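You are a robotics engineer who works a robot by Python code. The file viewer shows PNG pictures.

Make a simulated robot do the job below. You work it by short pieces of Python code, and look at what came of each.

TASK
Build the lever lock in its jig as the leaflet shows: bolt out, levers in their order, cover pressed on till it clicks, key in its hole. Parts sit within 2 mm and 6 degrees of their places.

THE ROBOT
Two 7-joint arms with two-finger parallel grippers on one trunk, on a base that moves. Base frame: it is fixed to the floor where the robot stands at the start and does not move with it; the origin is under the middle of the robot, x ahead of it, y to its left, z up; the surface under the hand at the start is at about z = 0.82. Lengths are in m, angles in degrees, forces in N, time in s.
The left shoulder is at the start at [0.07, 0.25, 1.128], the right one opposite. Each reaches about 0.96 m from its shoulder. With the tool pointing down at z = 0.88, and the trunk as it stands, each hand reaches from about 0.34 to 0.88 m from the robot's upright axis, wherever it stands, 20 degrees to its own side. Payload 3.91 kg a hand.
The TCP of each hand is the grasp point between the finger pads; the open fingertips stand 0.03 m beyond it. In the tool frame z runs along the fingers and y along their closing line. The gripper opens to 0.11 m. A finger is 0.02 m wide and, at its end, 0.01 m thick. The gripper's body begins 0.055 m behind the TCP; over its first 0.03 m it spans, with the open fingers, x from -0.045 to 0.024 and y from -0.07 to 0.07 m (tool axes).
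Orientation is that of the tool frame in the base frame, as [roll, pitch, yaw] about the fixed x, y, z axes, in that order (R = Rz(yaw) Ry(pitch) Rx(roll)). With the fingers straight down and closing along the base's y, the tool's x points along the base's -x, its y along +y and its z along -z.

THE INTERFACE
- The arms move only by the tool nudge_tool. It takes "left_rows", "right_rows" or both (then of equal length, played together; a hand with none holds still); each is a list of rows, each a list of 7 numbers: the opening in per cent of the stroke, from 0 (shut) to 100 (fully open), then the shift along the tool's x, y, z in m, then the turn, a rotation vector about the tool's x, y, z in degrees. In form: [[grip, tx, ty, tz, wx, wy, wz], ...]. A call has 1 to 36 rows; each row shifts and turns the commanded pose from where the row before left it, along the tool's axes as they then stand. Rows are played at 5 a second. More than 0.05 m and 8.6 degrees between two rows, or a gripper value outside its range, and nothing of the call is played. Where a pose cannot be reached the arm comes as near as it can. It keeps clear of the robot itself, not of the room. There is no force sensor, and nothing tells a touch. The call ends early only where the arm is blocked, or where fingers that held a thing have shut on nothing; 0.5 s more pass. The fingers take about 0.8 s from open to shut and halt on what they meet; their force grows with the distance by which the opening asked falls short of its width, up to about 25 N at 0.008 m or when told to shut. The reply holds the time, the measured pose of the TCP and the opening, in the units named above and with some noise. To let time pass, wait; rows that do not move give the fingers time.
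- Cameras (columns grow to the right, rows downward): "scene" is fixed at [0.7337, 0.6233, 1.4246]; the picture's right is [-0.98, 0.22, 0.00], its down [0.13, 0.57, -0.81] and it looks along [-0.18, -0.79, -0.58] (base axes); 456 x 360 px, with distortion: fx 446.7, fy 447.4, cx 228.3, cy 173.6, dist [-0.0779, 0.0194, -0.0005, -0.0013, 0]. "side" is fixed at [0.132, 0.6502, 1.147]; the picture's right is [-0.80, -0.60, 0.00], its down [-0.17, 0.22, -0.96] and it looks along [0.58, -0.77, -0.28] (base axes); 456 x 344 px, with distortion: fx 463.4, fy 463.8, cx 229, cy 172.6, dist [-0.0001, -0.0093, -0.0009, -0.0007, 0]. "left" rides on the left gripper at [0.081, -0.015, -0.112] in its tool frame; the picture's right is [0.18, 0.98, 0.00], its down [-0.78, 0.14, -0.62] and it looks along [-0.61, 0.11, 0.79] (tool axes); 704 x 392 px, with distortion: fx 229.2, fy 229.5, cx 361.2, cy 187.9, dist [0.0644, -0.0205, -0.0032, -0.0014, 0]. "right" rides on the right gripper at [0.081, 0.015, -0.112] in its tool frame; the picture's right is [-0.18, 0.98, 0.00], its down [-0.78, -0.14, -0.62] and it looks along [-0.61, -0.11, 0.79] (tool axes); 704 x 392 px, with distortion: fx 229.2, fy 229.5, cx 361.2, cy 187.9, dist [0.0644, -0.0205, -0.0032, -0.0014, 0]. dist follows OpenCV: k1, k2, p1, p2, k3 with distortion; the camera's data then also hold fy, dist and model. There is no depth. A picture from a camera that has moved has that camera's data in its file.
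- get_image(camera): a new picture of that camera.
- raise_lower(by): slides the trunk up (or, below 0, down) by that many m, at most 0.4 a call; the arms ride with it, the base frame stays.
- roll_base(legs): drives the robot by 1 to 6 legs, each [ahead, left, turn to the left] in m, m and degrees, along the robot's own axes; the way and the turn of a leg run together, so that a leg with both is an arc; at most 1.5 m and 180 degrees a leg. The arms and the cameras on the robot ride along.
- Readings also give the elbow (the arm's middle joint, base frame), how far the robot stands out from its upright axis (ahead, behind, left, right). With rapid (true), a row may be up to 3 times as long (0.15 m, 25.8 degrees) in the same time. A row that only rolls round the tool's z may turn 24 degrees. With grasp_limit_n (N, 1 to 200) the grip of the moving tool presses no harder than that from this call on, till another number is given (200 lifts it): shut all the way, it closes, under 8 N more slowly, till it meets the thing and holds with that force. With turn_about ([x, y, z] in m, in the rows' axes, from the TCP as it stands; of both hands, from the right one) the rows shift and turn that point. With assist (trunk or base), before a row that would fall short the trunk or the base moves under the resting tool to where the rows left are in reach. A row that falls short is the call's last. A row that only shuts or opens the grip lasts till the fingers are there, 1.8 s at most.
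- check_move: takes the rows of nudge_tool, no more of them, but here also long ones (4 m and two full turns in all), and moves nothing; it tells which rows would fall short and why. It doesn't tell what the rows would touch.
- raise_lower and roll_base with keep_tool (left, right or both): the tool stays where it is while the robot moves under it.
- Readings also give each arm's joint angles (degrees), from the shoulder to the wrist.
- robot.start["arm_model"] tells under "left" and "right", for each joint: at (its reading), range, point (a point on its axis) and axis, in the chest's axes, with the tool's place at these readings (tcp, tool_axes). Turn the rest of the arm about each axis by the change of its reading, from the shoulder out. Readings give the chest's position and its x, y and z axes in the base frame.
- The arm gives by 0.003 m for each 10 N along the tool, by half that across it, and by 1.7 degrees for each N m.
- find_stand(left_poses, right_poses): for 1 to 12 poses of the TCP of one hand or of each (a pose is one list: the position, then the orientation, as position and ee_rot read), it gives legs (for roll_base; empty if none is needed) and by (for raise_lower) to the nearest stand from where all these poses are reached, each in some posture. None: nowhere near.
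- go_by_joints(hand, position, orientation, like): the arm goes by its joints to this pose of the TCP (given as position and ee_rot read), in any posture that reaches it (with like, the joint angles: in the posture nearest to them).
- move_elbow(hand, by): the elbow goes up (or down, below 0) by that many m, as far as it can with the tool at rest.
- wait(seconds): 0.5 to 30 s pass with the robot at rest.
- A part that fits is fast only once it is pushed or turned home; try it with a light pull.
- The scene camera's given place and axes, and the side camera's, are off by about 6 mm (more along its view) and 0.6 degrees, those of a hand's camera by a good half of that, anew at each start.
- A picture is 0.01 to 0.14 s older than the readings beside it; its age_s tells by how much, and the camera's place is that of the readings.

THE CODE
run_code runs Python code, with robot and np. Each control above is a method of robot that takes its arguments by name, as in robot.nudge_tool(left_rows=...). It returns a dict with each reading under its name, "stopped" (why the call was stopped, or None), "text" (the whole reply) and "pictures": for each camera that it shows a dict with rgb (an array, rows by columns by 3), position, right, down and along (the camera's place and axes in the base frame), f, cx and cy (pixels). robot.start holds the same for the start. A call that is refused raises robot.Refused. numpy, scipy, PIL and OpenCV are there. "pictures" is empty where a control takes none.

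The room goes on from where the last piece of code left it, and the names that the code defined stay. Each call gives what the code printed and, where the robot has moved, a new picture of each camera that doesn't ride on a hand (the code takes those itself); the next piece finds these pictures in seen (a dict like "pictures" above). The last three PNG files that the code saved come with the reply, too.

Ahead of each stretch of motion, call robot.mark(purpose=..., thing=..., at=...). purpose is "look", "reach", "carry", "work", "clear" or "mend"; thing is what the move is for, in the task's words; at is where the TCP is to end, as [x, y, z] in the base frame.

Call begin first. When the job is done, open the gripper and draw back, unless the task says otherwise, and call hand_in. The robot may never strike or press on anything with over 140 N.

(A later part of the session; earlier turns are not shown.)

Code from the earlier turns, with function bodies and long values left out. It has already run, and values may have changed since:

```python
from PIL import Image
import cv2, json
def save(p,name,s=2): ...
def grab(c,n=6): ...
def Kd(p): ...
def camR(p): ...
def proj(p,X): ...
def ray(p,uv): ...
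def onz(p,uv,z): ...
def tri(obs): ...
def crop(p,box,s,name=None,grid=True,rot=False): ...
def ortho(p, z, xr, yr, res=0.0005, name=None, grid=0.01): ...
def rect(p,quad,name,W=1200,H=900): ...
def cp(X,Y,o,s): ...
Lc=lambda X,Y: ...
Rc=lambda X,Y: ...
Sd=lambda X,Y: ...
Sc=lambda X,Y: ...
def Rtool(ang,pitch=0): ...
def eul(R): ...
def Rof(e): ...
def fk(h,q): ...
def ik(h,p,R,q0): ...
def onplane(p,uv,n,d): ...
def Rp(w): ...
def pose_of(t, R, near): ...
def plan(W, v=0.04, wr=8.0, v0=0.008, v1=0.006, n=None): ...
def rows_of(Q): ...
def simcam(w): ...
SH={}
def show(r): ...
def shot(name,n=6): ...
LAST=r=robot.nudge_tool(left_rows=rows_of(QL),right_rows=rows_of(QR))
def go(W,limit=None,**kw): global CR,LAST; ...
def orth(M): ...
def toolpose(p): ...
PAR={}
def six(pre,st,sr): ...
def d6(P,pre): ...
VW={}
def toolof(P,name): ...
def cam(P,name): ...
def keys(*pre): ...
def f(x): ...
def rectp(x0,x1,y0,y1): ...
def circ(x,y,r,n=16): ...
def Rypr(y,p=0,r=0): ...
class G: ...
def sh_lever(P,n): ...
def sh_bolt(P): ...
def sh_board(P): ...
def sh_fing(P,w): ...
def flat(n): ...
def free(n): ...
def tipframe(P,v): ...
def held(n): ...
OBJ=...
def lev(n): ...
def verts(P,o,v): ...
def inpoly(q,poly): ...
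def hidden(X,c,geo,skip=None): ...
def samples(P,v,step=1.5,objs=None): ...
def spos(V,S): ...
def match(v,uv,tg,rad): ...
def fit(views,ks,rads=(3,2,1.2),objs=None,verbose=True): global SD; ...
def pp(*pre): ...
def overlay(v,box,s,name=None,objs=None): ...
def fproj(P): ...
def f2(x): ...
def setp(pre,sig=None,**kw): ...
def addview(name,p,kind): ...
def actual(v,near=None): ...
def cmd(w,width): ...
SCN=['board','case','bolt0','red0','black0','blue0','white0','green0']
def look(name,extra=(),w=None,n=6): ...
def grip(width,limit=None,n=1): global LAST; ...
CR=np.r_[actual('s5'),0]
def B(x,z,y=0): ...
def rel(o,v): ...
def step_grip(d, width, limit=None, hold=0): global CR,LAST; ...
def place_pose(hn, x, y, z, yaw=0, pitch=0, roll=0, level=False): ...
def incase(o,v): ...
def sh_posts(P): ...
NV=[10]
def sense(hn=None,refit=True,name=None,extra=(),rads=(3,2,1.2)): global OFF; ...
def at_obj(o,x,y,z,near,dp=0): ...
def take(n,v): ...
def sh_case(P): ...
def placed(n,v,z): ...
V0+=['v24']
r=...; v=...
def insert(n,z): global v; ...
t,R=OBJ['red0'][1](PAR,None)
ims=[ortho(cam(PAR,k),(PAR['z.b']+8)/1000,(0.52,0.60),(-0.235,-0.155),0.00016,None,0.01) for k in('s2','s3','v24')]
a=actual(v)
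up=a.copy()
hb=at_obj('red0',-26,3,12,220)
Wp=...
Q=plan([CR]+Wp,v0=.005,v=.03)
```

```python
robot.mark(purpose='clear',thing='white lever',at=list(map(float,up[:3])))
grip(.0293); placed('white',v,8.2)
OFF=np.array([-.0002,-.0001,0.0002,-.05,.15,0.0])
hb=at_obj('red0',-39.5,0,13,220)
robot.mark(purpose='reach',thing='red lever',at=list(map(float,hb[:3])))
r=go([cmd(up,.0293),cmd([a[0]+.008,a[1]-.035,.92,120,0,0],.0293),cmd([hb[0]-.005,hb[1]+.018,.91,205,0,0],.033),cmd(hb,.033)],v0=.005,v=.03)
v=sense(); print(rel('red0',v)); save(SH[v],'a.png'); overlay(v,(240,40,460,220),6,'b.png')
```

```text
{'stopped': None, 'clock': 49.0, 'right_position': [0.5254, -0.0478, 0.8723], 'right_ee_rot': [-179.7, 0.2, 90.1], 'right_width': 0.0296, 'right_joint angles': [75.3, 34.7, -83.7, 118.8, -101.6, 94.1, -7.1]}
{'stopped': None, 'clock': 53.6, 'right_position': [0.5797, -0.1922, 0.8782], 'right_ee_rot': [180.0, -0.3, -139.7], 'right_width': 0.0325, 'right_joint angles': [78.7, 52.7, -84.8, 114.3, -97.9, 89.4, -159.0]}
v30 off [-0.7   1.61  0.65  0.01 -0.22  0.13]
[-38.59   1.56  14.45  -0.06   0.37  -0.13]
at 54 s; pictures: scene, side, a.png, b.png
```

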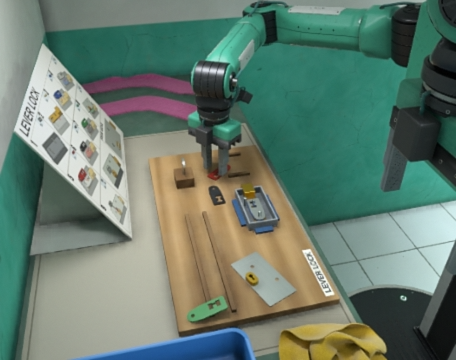

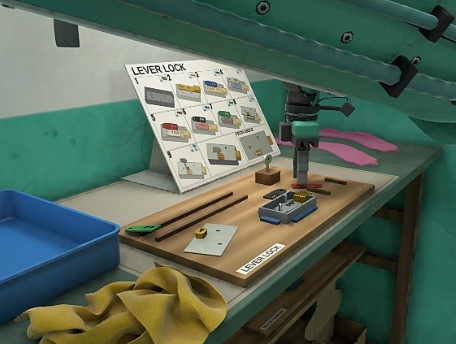

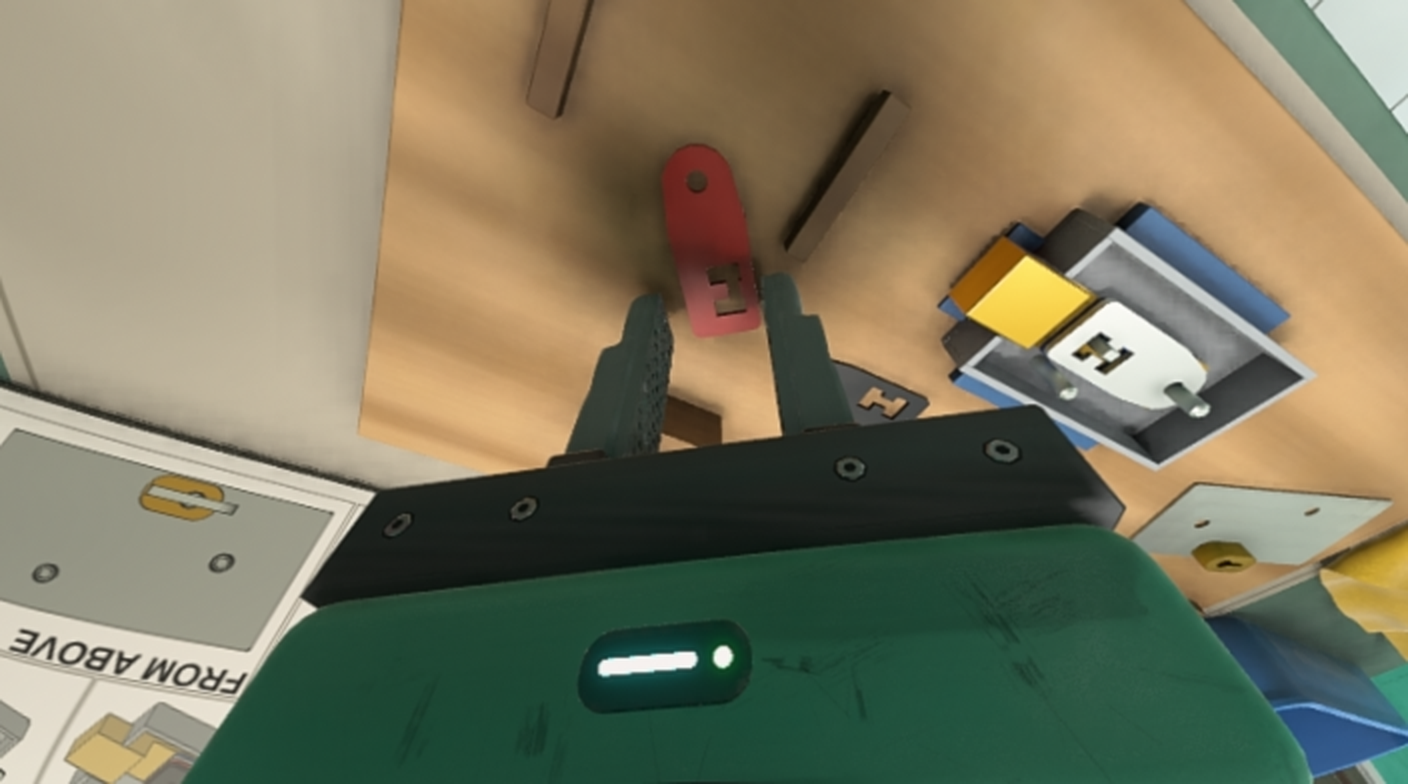

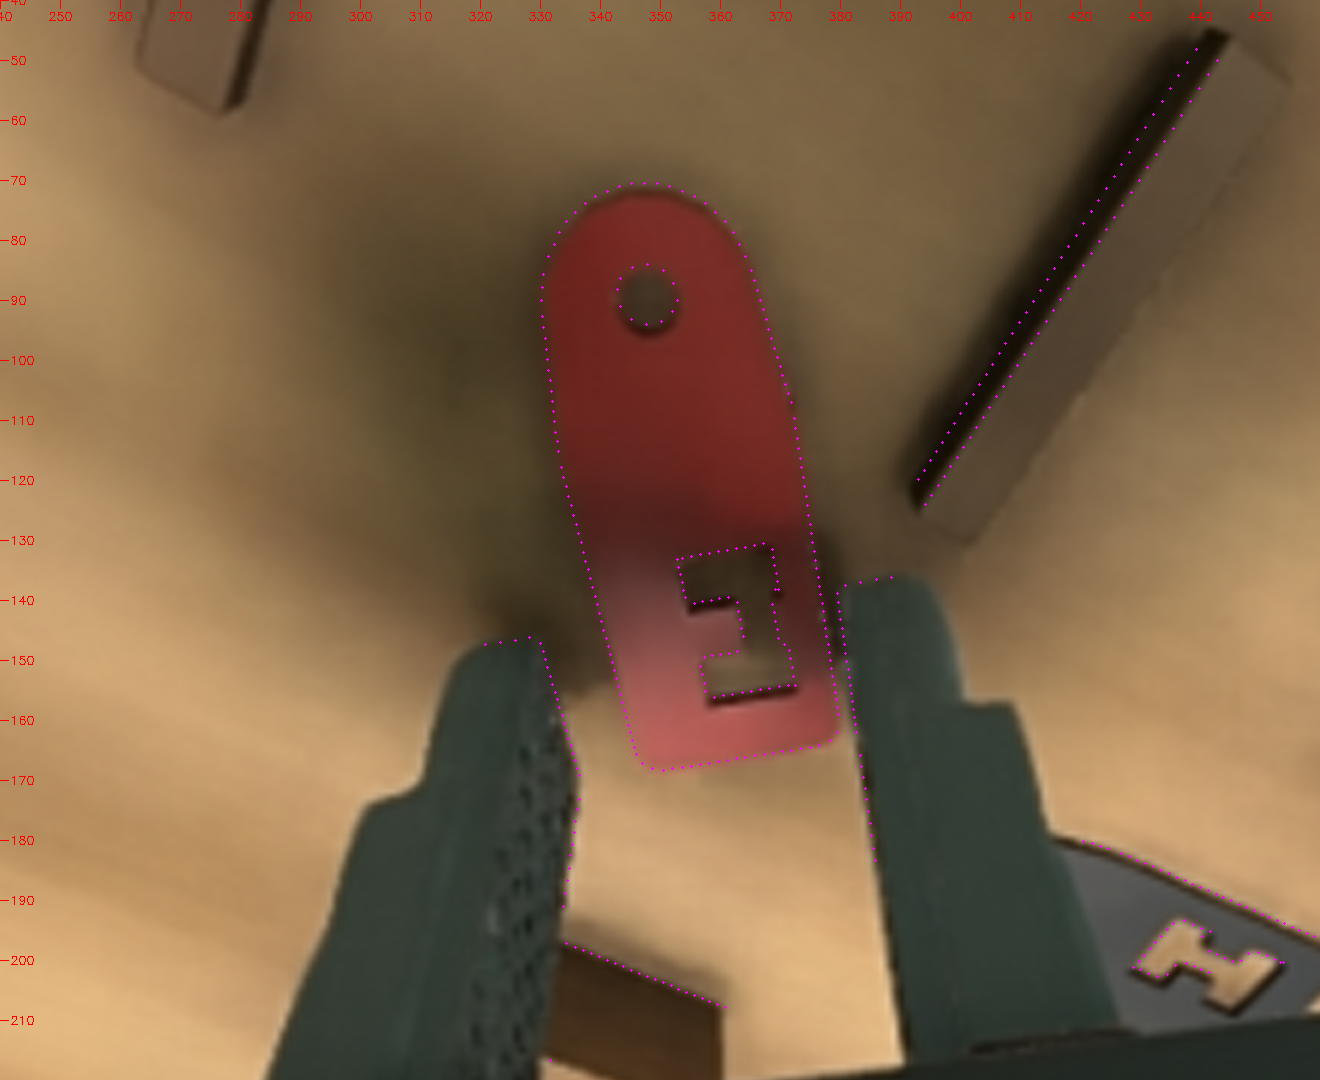

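```python
V0+=['v30']
fit(V0,list(PAR),rads=(1.5,1.2)); pp('he','z','C','red0','black0'); print(rel('red0',v),incase('white2',v)); OFF=CR[:6]-actual(v)
g=at_obj('red0',-27,4.8,-.5,220)
robot.mark(purpose='reach',thing='red lever',at=list(map(float,g[:3])))
r=go([cmd(at_obj('red0',-40.5,.6,.1,220),.033),cmd(at_obj('red0',-38,4.2,-.1,220),.033),cmd(g,.033)],v=.004,v0=.004,v1=.002)
SCN.remove('red0'); OBJ['red00']=OBJ['red0']
for k in VW: VW[k]['objs']=['red00' if o=='red0' else o for o in VW[k]['objs']]
t,R=OBJ['red0'][1](PAR,None); t=t+R@[0,1.5,0]
setp('red1',4,x=t[0],y=t[1],yaw=220); OBJ['red0']=(lev('red'),flat('red1'))
v=sense(extra=['red0']); fit([v],keys('red1'),objs=['red0'],rads=(5,3,2,1.2)); e=rel('red0',v); print(e); overlay(v,(280,60,420,200),7,'b.png'); SCN.append('red0')
```

```text
n 16014 median|r| 0.096
he x=-4.45(0.13) y=1.46(0.10) z=4.45(0.15) a=-0.09(0.03) b=-0.16(0.04) c=-0.19(0.04)
z b=832.32(0.20)
C l=85.69(0.13) e=26.00(0.05) w=28.93(0.03) t=2.95(0.02) n=12.52(0.13) h=19.30(0.07) jl=40.45(0.06) jw=10.48(0.04) js=17.63(0.07) jh=6.00(0.12) jk=2.24(0.22) px=0.12(0.10) py=-0.04(0.09) qx=47.66(0.29) qy=17.05(0.11) pr=3.00(2.00) ph=24.89(0.59) f=3.00(0.30) pt=2.10(0.04) jx=0.21(0.05) jy=-0.16(0.02) je=12.57(0.06)
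red0 x=549.22(0.17) y=-216.99(0.18) yaw=220.09(0.07)
black0 x=594.63(0.15) y=-142.39(0.16) yaw=-86.83(0.07)
[-38.48   1.74  14.43   0.     0.29  -0.16] [-0.    0.43  8.59 -0.62 -0.03  0.03]
{'stopped': None, 'clock': 55.5, 'right_position': [0.5727, -0.2024, 0.8661], 'right_ee_rot': [-179.6, 0.2, -140.0], 'right_width': 0.0325, 'right_joint angles': [77.3, 54.5, -85.3, 115.7, -99.6, 88.1, -159.0]}
v31 off [ 0.86 -0.11 -1.74  0.22 -0.28 -0.19]
n 190 median|r| 0.074
[-26.47   2.14   3.87   0.4    0.13   0.35]
at 56 s; pictures: scene, side, b.png
```

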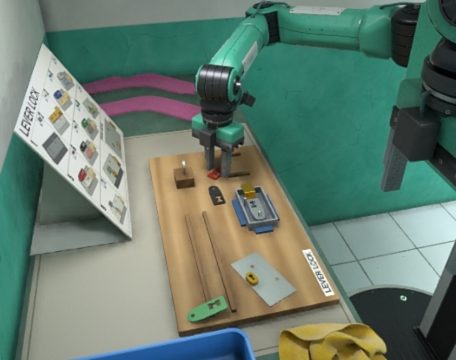

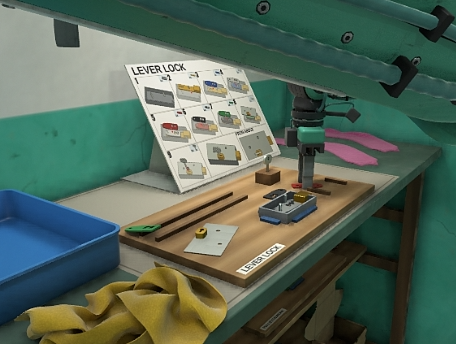

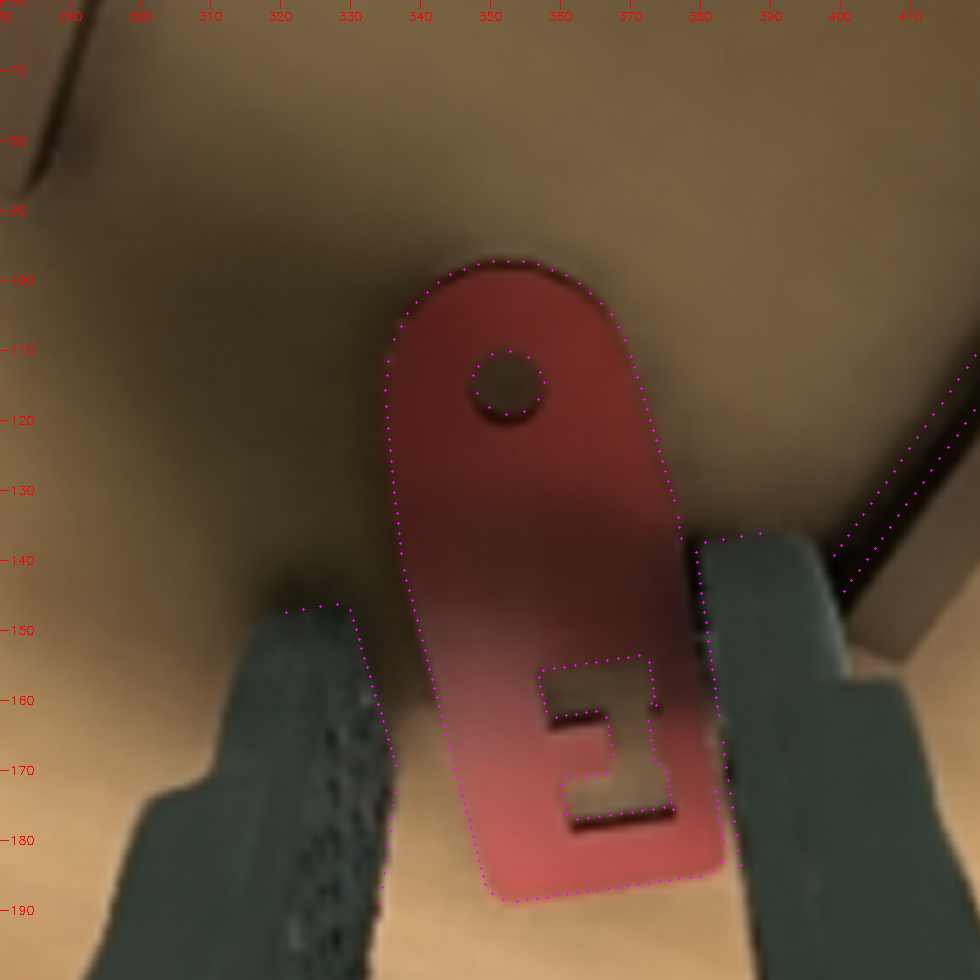

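```python
pp('red0','red1','v_'+v); print(rel('red00',v))
fit([v],keys('v_'+v,'red1'),rads=(2,1.5,1.2)); pp('red1','v_'+v); print(rel('red0',v),rel('red00',v))
overlay(v,(380,60,704,240),4,'a.png')
for k in ['s7','v17','v18',v]: print(k,VW[k]['tool'][0],SH[k]['read']['right_position'])
```

```text
red0 x=549.22 y=-216.99 yaw=220.09
red1 x=549.48(0.09) y=-216.81(0.11) yaw=219.40(0.25)
v_v31 x=0.14 y=-0.78 z=0.81 a=-0.06 b=0.27 c=-0.22
[-26.76   2.49   3.87  -0.29   0.13   0.35]
n 572 median|r| 0.167
red1 x=549.36(0.14) y=-216.87(0.15) yaw=219.43(0.24)
v_v31 x=0.10(0.09) y=-0.80(0.11) z=0.69(0.10) a=-0.04(0.06) b=0.30(0.07) c=-0.24(0.03)
[-26.55   2.16   3.75   0.36   0.15   0.31] [-26.71   2.46   3.75  -0.31   0.15   0.31]
s7 [ 0.70067 -0.20534  0.86454] [0.7008, -0.2054, 0.865]
v17 [0.47469 0.12454 0.86477] [0.476, 0.1222, 0.8654]
v18 [0.47496 0.12583 0.86426] [0.475, 0.1255, 0.8652]
v31 [ 0.57109 -0.2007   0.86538] [0.5727, -0.2024, 0.8661]
at 56 s; pictures: a.png
```

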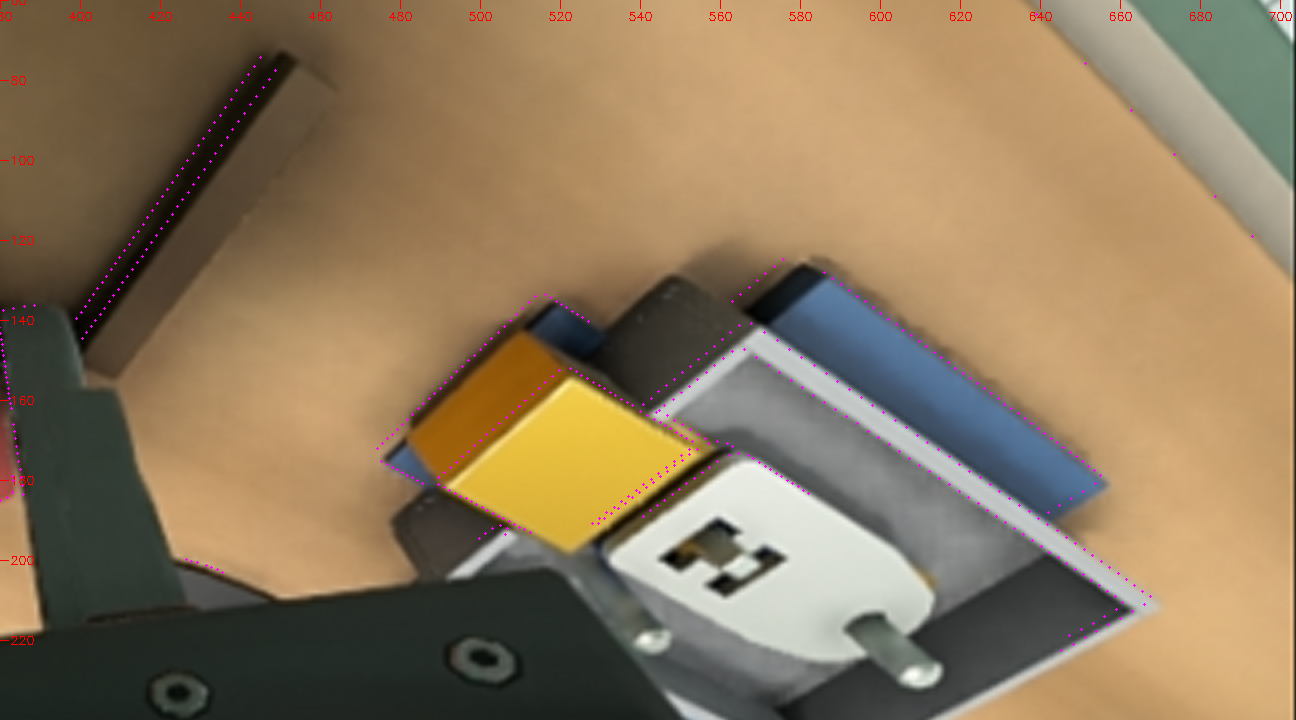

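```python
def score(v,objs):
    s=0
    for o,(S,uv,tg) in samples(PAR,v,objs=objs).items():
        m,nr,w=match(v,uv,tg,1.2); s+=(w*np.exp(-(np.linalg.norm(m-uv,axis=1)/.5)**2)).sum()
    return s
rng=np.random.default_rng(0)
def multifit(v,ks,objs,jit,n=10):
    x0={k:PAR[k] for k in ks}; best=None
    for i in range(n):
        PAR.update({k:x0[k]+(rng.normal()*jit.get(k.split('.')[1],0) if i else 0) for k in ks})
        try: fit([v],ks,objs=objs,verbose=False,rads=(3,2,1.2))
        except ValueError: continue
        s=score(v,objs)
        if best is None or s>best[0]: best=(s,{k:PAR[k] for k in ks})
    PAR.update(best[1]); fit([v],ks,objs=objs,verbose=False,rads=(1.2,1.2)); return best[0]
def sense(hn=None,refit=True,name=None,extra=()):
    global OFF
    v=name or 'v%d'%NV[0]; NV[0]+=1
    look(v,([hn] if hn else [])+list(extra)); sc=multifit(v,keys('v_'+v),SCN,dict(x=1.2,y=1.2,z=.8))
    if hn and refit: fit([v],keys(hn),objs=[hn],rads=(2,1.2),verbose=False); pp(hn)
    OFF=CR[:6]-actual(v); print(v,'score %.0f'%sc,'off',(OFF*[1000,1000,1000,1,1,1]).round(2))
    if hn: print('in case',incase(hn,v))
    return v
print(score(v,[o for o in SCN if o!='red0']),multifit(v,keys('v_'+v),[o for o in SCN if o!='red0'],dict(x=1.5,y=1.5,z=1)))
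fit([v],keys('red1'),objs=['red0'],rads=(5,3,2,1.2)); fit([v],keys('v_'+v,'red1'),rads=(1.5,1.2)); pp('red1','v_'+v); print(rel('red0',v),rel('red00',v)); OFF=CR[:6]-actual(v); print(OFF)
overlay(v,(300,60,704,240),3.5,'a.png')
```

```text
170.49916072944964 293.5952975144638
n 192 median|r| 0.069
n 682 median|r| 0.103
red1 x=549.58(0.12) y=-218.37(0.12) yaw=220.02(0.24)
v_v31 x=0.68(0.08) y=-1.84(0.05) z=-0.60(0.07) a=0.07(0.04) b=0.14(0.06) c=-0.03(0.03)
[-27.2    2.31   2.46  -0.02  -0.05   0.32] [-26.58   3.63   2.46  -0.1   -0.05   0.32]
[ 0.00032  0.00095 -0.00033  0.03351 -0.09174 -0.16333]
at 56 s; pictures: a.png
```

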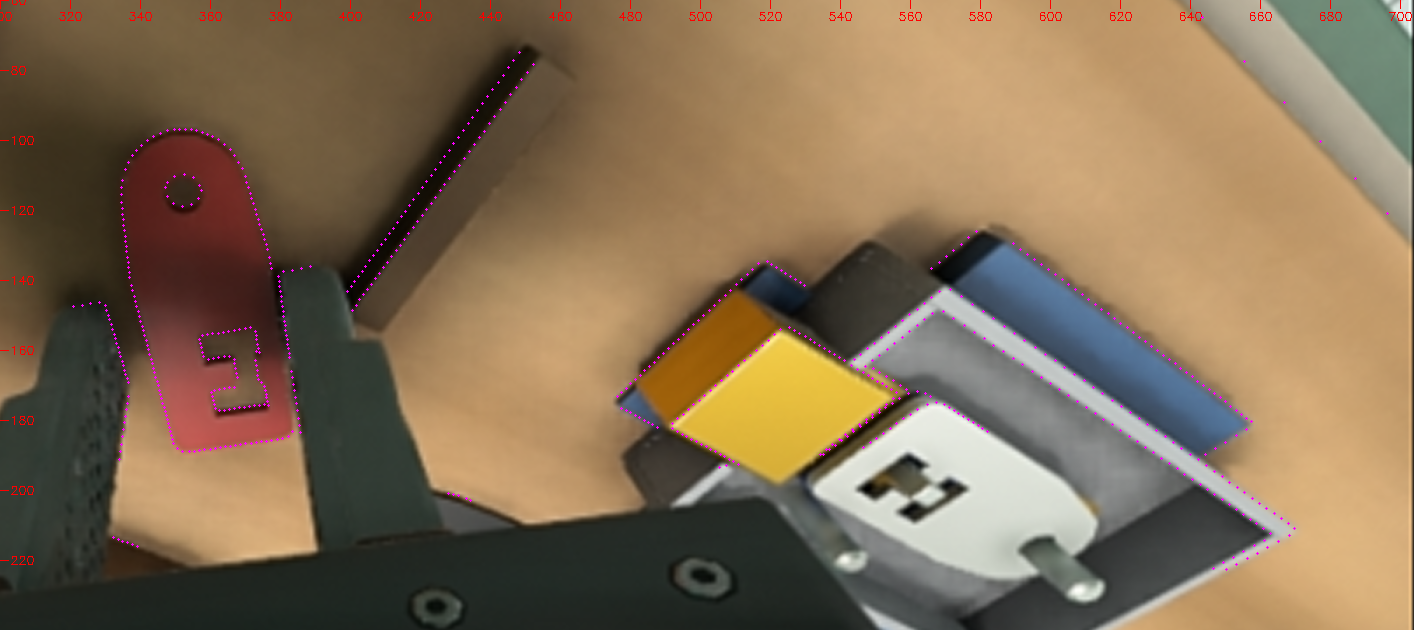

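```python
r=step_grip([0,0,-.0008,0,0,0],0,hold=1); take('red',v); setp('redH',1.5,pitch=0); setp('redH',.4,z=-2.0)
v=sense('redH'); overlay(v,(280,60,420,200),6,'a.png'); print(rel('red0',v))
OFFC=np.array([-.0001,-.0005,.0004,-.05,.2,0.])
if .0245<r['right_width']<.027 and abs(PAR['redH.pitch'])<1.5:
    a=actual(v); h=place_pose('redH',0,0,28,yaw=-1.1,level=True); OFF=OFFC.copy()
    robot.mark(purpose='carry',thing='red lever',at=list(map(float,h[:3])))
    r=go([cmd([a[0]+.001,a[1]-.001,a[2]+.018,a[3],0,0],0),cmd([a[0]-.008,a[1]+.03,.915,190,0,0],0),cmd([h[0]+.003,h[1]-.015,.91,h[3]+12,0,0],0),cmd(h,0)],v=.025,v0=.002,v1=.003)
    v=sense('redH'); fit([v],keys('white2'),objs=['white2']); print(incase('white2',v))
    overlay(v,(280,60,420,200),8,'b.png')
```

```text
{'stopped': None, 'clock': 56.4, 'right_position': [0.5717, -0.2011, 0.8657], 'right_ee_rot': [-179.6, 0.0, -139.9], 'right_width': 0.0253, 'right_joint angles': [77.3, 54.5, -85.3, 115.7, -99.7, 88.1, -159.0]}
redH x=27.13(0.15) y=-0.09(0.14) yaw=-0.23(0.27) z=-2.03(0.38) pitch=0.04(0.31) roll=-0.27(0.38)
v32 score 292 off [ 0.53  0.94 -0.32  0.04 -0.22 -0.09]
in case [-199.03  -22.37   -0.35  128.93    0.12   -0.02]
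[-26.98   2.14   1.65  -0.03   0.08   0.25]
{'stopped': None, 'clock': 61.2, 'right_position': [0.5257, -0.048, 0.8924], 'right_ee_rot': [179.8, 0.1, 90.1], 'right_width': 0.0253, 'right_joint angles': [77.0, 34.9, -82.4, 119.5, -99.4, 95.2, -6.8]}
redH x=27.03(0.13) y=0.07(0.08) yaw=0.19(0.14) z=-2.16(0.35) pitch=-0.21(0.29) roll=-0.28(0.38)
v33 score 493 off [-0.33 -0.66  0.66 -0.07  0.25 -0.03]
in case [ 0.03 -0.04 27.59 -0.66 -0.26 -0.26]
n 69 median|r| 0.068
[-0.39  0.4   8.64 -0.86 -0.05 -0.01]
at 61 s; pictures: scene, side, a.png, b.png
```

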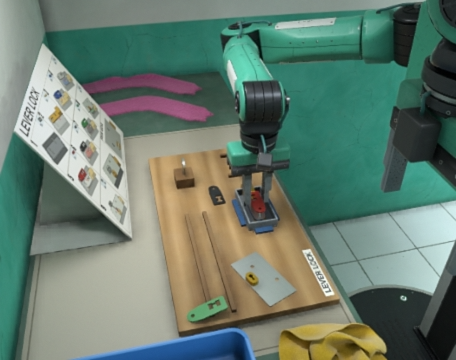

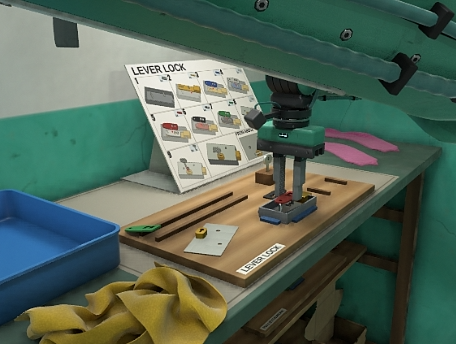

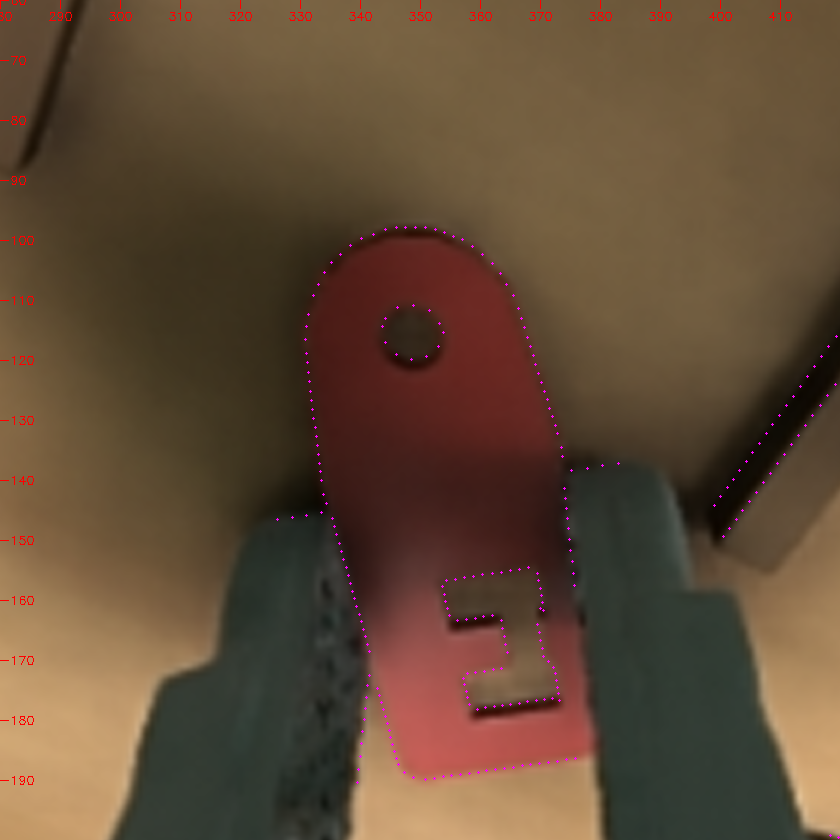

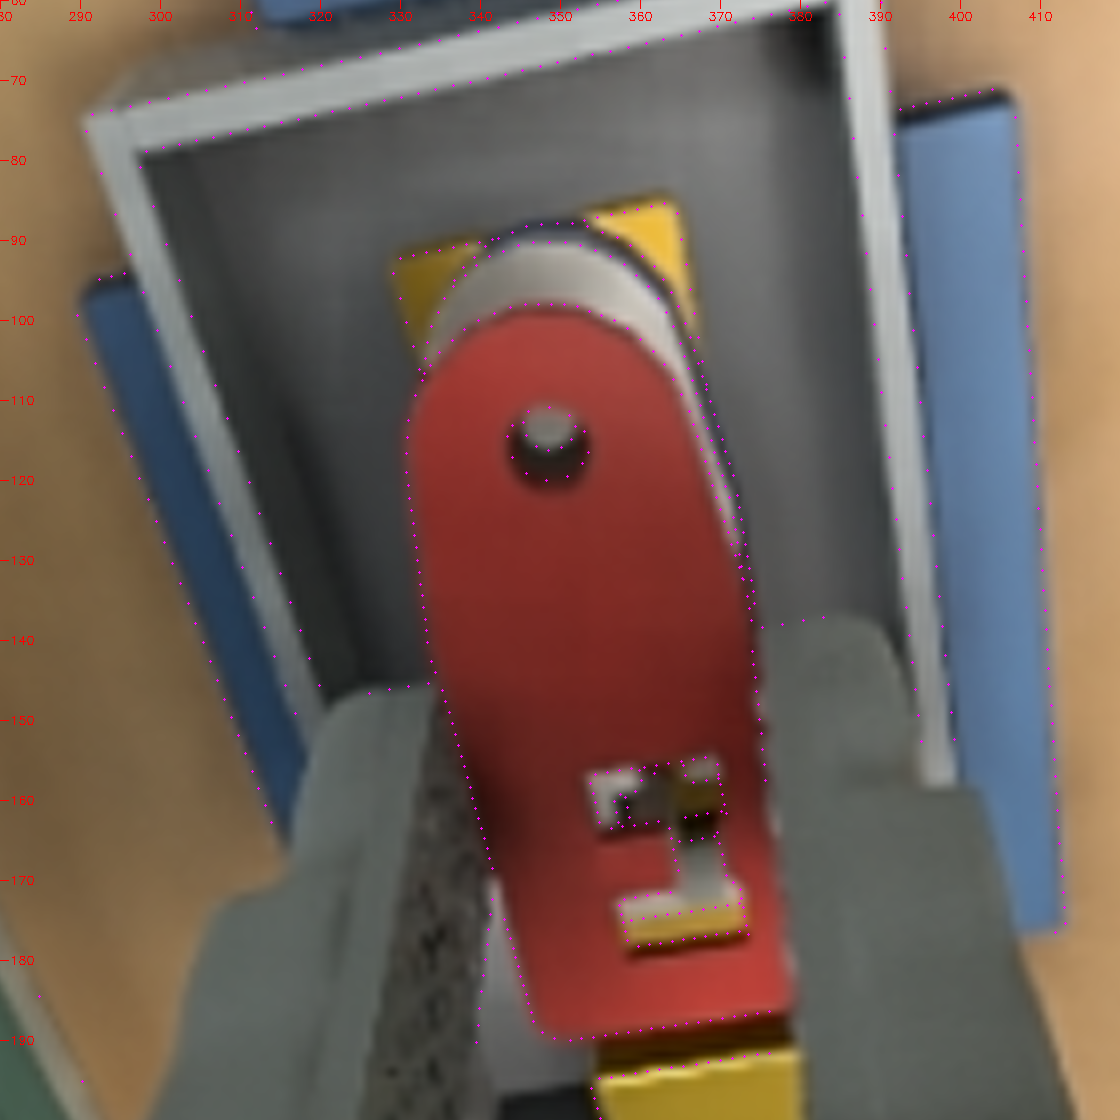

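```python
insert('red',10.8)
```

```text
{'stopped': None, 'clock': 62.3, 'right_position': [0.5256, -0.0476, 0.8862], 'right_ee_rot': [-179.9, 0.0, 89.9], 'right_width': 0.0253, 'right_joint angles': [76.4, 34.9, -82.8, 119.3, -100.1, 94.7, -6.6]}
redH x=27.04(0.18) y=-0.01(0.10) yaw=0.15(0.15) z=-2.10(0.54) pitch=-0.31(0.44) roll=-0.33(0.38)
v34 score 484 off [-0.55 -0.29  0.46 -0.1   0.31 -0.19]
in case [-0.31 -0.2  20.73 -1.11 -0.38 -0.17]
{'stopped': None, 'clock': 63.4, 'right_position': [0.5252, -0.0482, 0.8779], 'right_ee_rot': [179.9, -0.4, 90.2], 'right_width': 0.0253, 'right_joint angles': [75.6, 35.2, -83.2, 119.4, -101.2, 93.8, -7.2]}
redH x=26.93(0.20) y=0.10(0.10) yaw=0.19(0.18) z=-2.14(0.56) pitch=0.12(0.43) roll=-0.34(0.38)
v35 score 463 off [-0.12 -0.1  -0.62  0.1  -0.03 -0.19]
in case [-0.23  0.4  12.51 -0.66  0.47 -0.34]
at 63 s; pictures: scene, side, a.png, b.png
```

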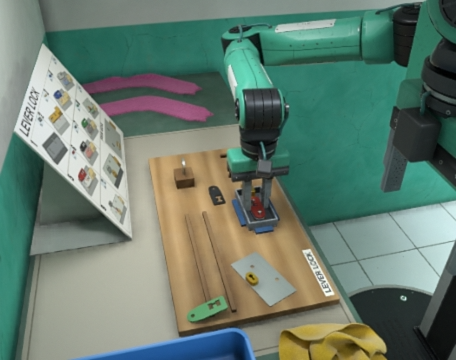

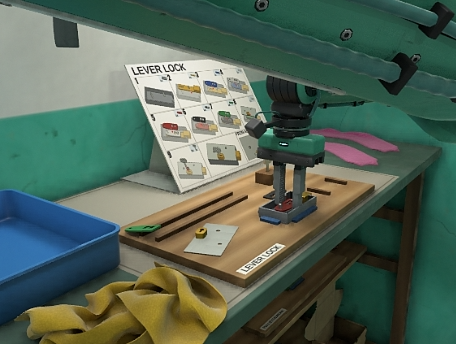

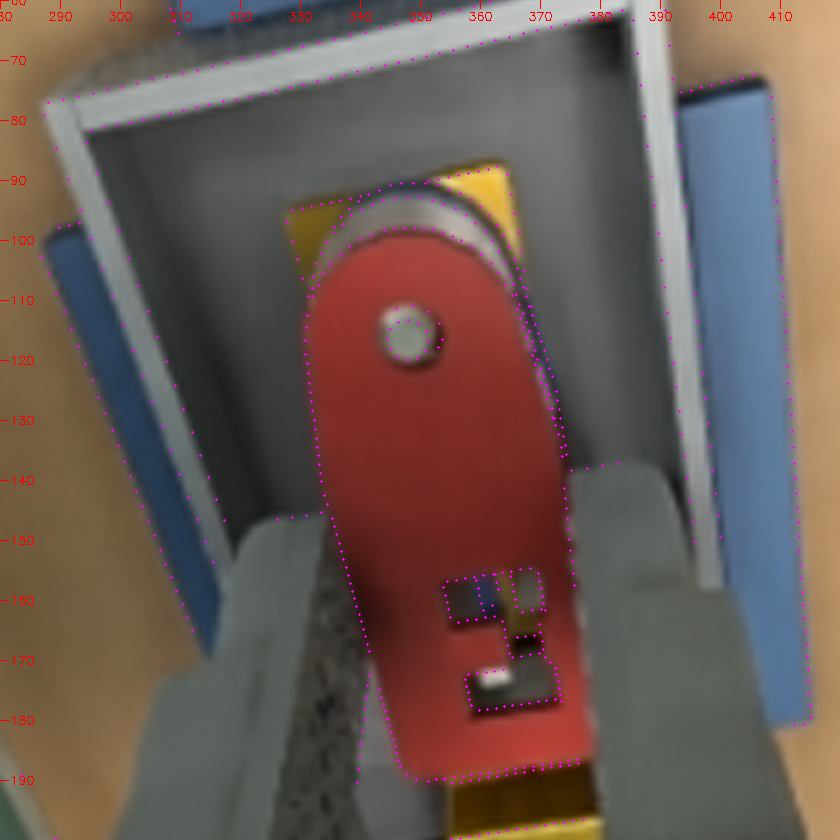

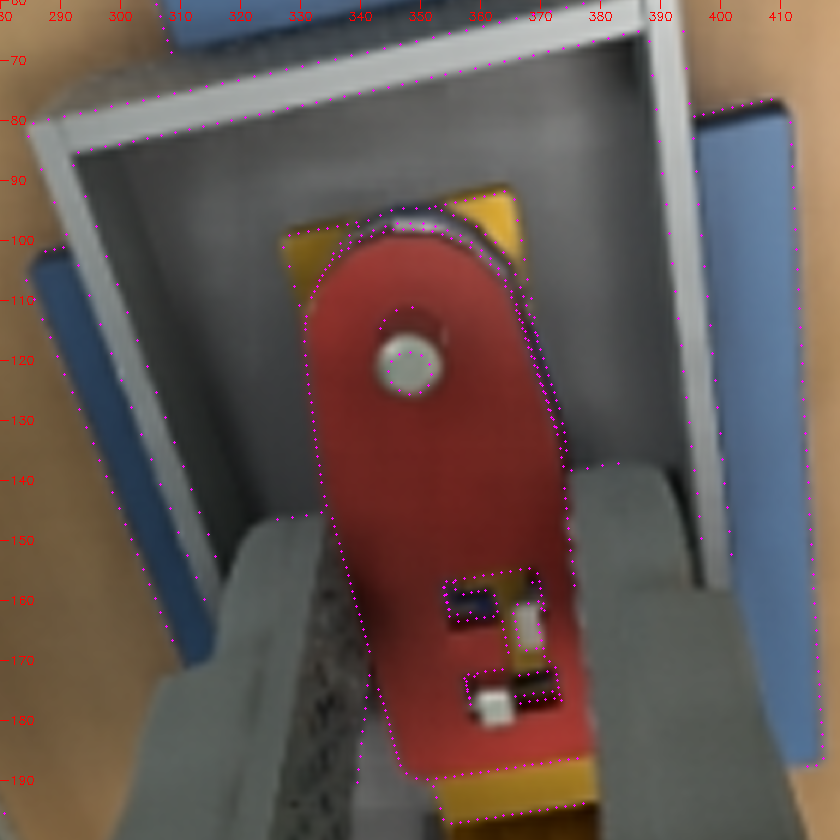

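```python
a=actual(v); up=a.copy(); up[2]+=.022
robot.mark(purpose='clear',thing='red lever',at=list(map(float,up[:3])))
step_grip([0,0,-.001,0,0,0],.0293); placed('red',v,10.9)
OFF=np.array([-.0003,.0004,0.0003,-.05,.0,0.0])
hb=at_obj('black0',-26.5,0,12,-88)
robot.mark(purpose='reach',thing='black lever',at=list(map(float,hb[:3])))
r=go([np.r_[CR[:2],up[2],CR[3:]],cmd([a[0]+.015,a[1]-.015,.915,50,0,0],.0293),cmd([hb[0]-.005,hb[1]+.006,.903,-72,0,0],.034),cmd(hb,.034)],v0=.005,v=.03)
v=sense(); print(rel('black0',v)); save(SH[v],'a.png'); overlay(v,(240,40,600,240),4,'b.png')
```

```text
{'stopped': None, 'clock': 64.2, 'right_position': [0.5244, -0.048, 0.8759], 'right_ee_rot': [-180.0, -0.4, 90.2], 'right_width': 0.0292, 'right_joint angles': [75.5, 35.2, -83.3, 119.3, -101.3, 93.8, -7.3]}
{'stopped': None, 'clock': 69.9, 'right_position': [0.5932, -0.1168, 0.8774], 'right_ee_rot': [-180.0, -0.1, -86.8], 'right_width': 0.0324, 'right_joint angles': [70.1, 40.7, -73.9, 110.7, -103.2, 97.7, 153.8]}
v36 score 328 off [ 0.66  1.75 -0.06  0.01  0.06  0.02]
[-25.23  -1.04  14.26  -0.06  -0.06  -0.02]
at 70 s; pictures: scene, side, a.png, b.png
```

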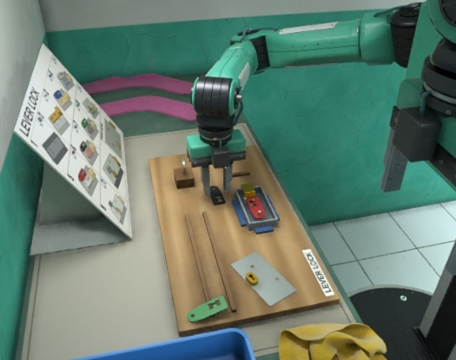

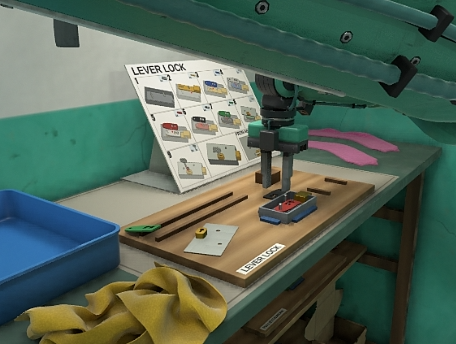

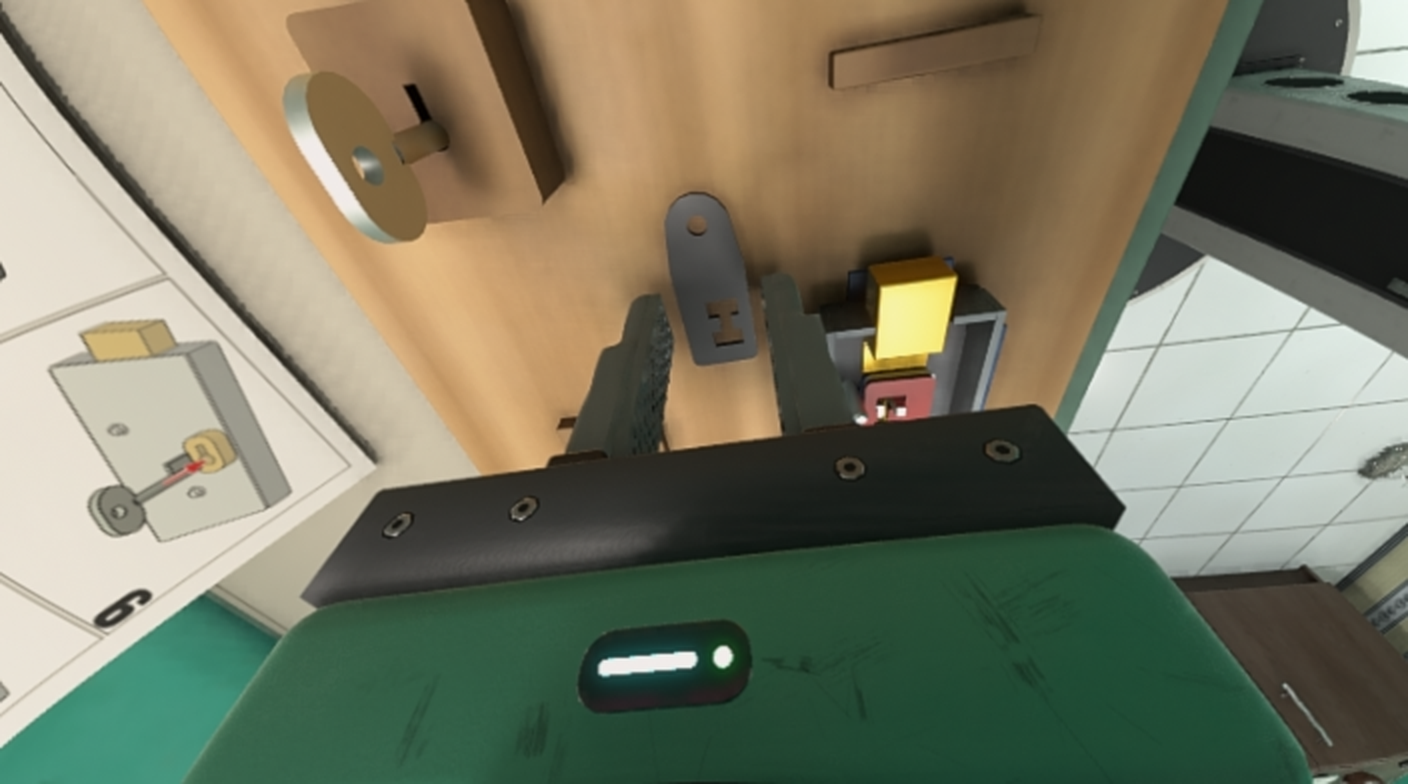

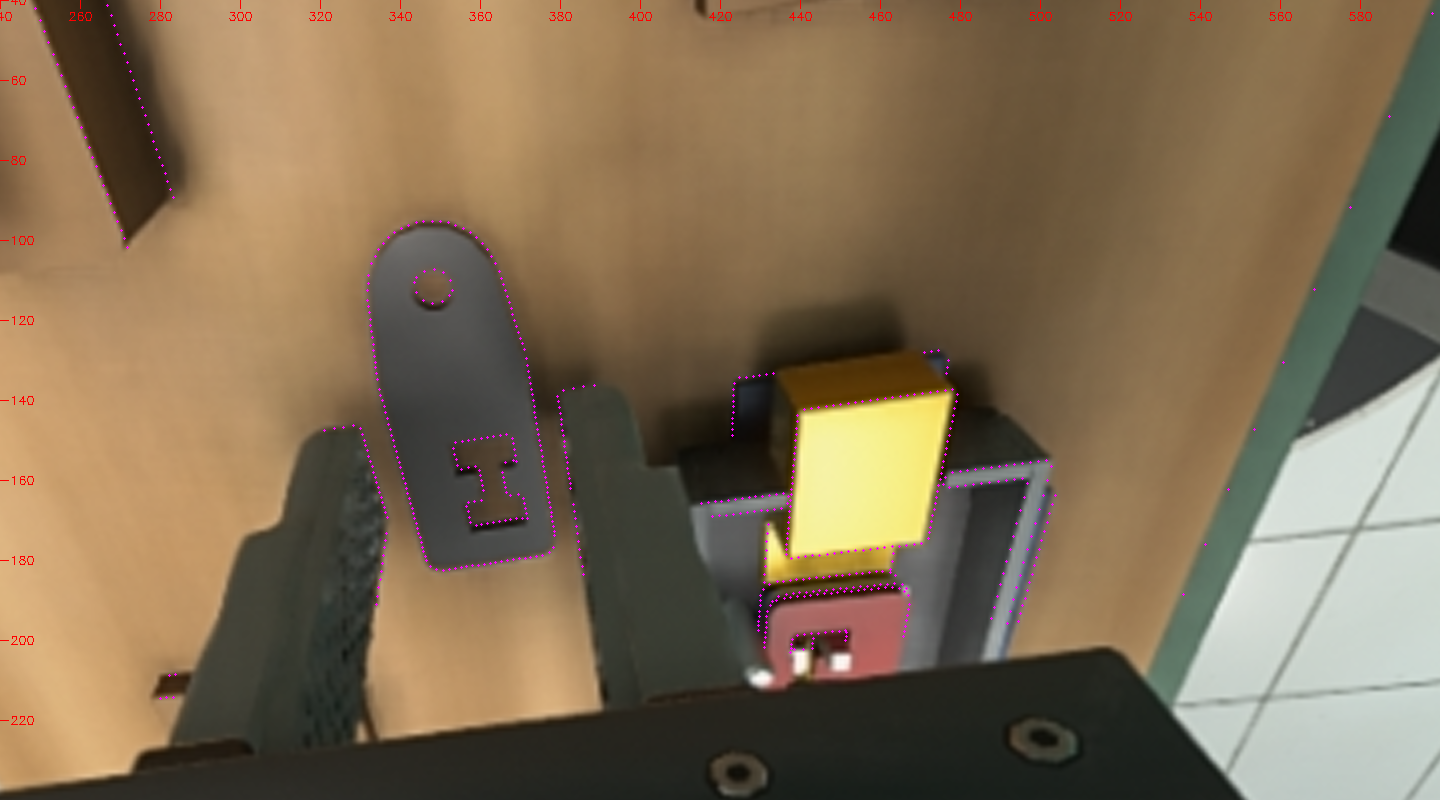

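```python
V0+=['v36']
g=at_obj('black0',-26,-.2,-.8,-88)
robot.mark(purpose='reach',thing='black lever',at=list(map(float,g[:3])))
r=go([cmd(g,.034)],v=.006,v0=.004,v1=.0015)
v=sense(); e=rel('black0',v); print(e)
if e[2]<2.8 and abs(e[1])<2:
    r=step_grip([0,0,-max(0,e[2]-1.7)/1000,0,0,0],0,hold=1); take('black',v); setp('blackH',1.5,pitch=0); setp('blackH',.4,z=-2.0)
    v=sense('blackH'); print(rel('black0',v))
overlay(v,(280,60,420,200),6,'a.png')
```

```text
{'stopped': None, 'clock': 70.9, 'right_position': [0.5943, -0.1139, 0.8653], 'right_ee_rot': [-180.0, -0.1, -86.7], 'right_width': 0.0324, 'right_joint angles': [69.1, 40.3, -74.5, 110.1, -104.5, 96.7, 153.3]}
v37 score 303 off [-0.33  1.33 -0.73  0.    0.04  0.02]
[-26.36   0.81   1.78   0.01   0.02  -0.  ]
{'stopped': None, 'clock': 71.7, 'right_position': [0.5943, -0.114, 0.8653], 'right_ee_rot': [-180.0, -0.1, -86.7], 'right_width': 0.0251, 'right_joint angles': [69.1, 40.4, -74.5, 110.1, -104.5, 96.7, 153.3]}
blackH x=26.31(0.13) y=-0.17(0.09) yaw=-0.29(0.17) z=-2.02(0.36) pitch=-0.16(0.29) roll=0.06(0.38)
v38 score 206 off [-0.46  1.23 -0.59  0.02  0.18  0.03]
in case [-121.79  -68.09   -0.52 -177.95   -0.27    0.05]
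[-26.51   0.94   1.56  -0.01  -0.12  -0.01]
at 72 s; pictures: scene, side, a.png
```

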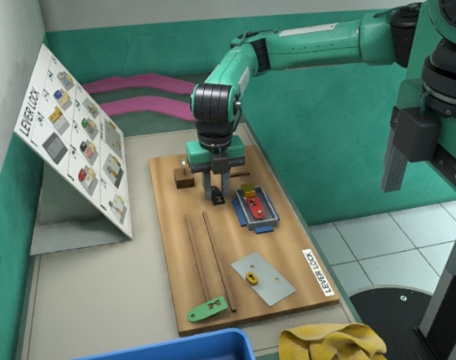

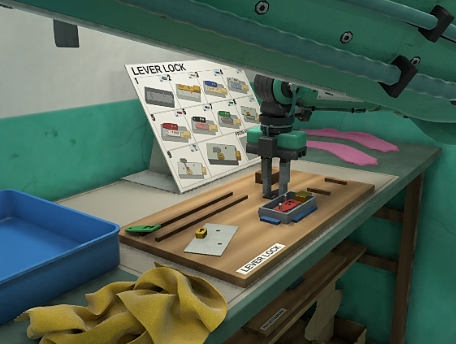

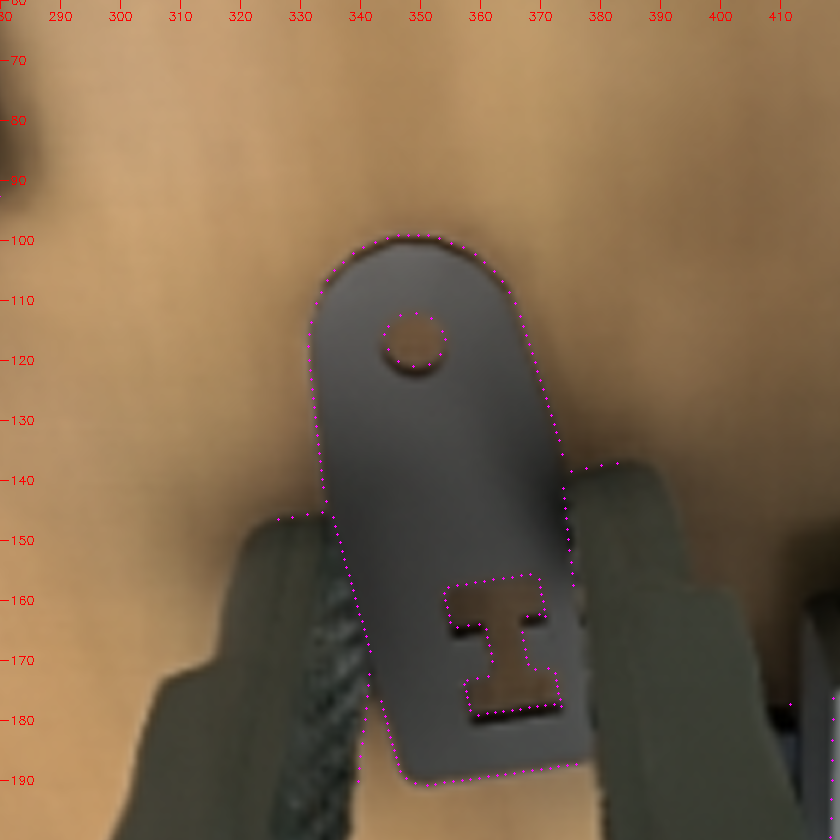

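```python
a=actual(v); h=place_pose('blackH',0,0,28,yaw=-1.1,level=True); OFF=OFFC.copy()
robot.mark(purpose='carry',thing='black lever',at=list(map(float,h[:3])))
r=go([cmd([a[0],a[1]+.002,a[2]+.022,a[3]+3,0,0],0),cmd([a[0]-.012,a[1]+.016,.912,-45,0,0],0),cmd([h[0]+.006,h[1]-.006,.908,h[3]-14,0,0],0),cmd(h,0)],v=.025,v0=.002,v1=.003)
v=sense('blackH'); fit([v],keys('red2'),objs=['red2'],rads=(1.5,1.2)); print(incase('red2',v))
overlay(v,(280,60,420,200),8,'b.png')
```

```text
{'stopped': None, 'clock': 77.6, 'right_position': [0.5253, -0.047, 0.8928], 'right_ee_rot': [-179.8, -0.1, 89.9], 'right_width': 0.0251, 'right_joint angles': [77.4, 34.8, -82.4, 119.3, -98.9, 95.1, -6.6]}
blackH x=26.25(0.17) y=-0.11(0.11) yaw=-0.17(0.17) z=-2.15(0.36) pitch=-0.29(0.34) roll=0.07(0.38)
v39 score 358 off [-1.02 -0.6   0.12  0.18  0.16 -0.25]
in case [ 0.05 -0.82 28.17 -1.21 -0.25  0.32]
n 66 median|r| 0.078
[-0.55 -0.31 10.82 -0.6   0.05  0.  ]
at 78 s; pictures: scene, side, b.png
```

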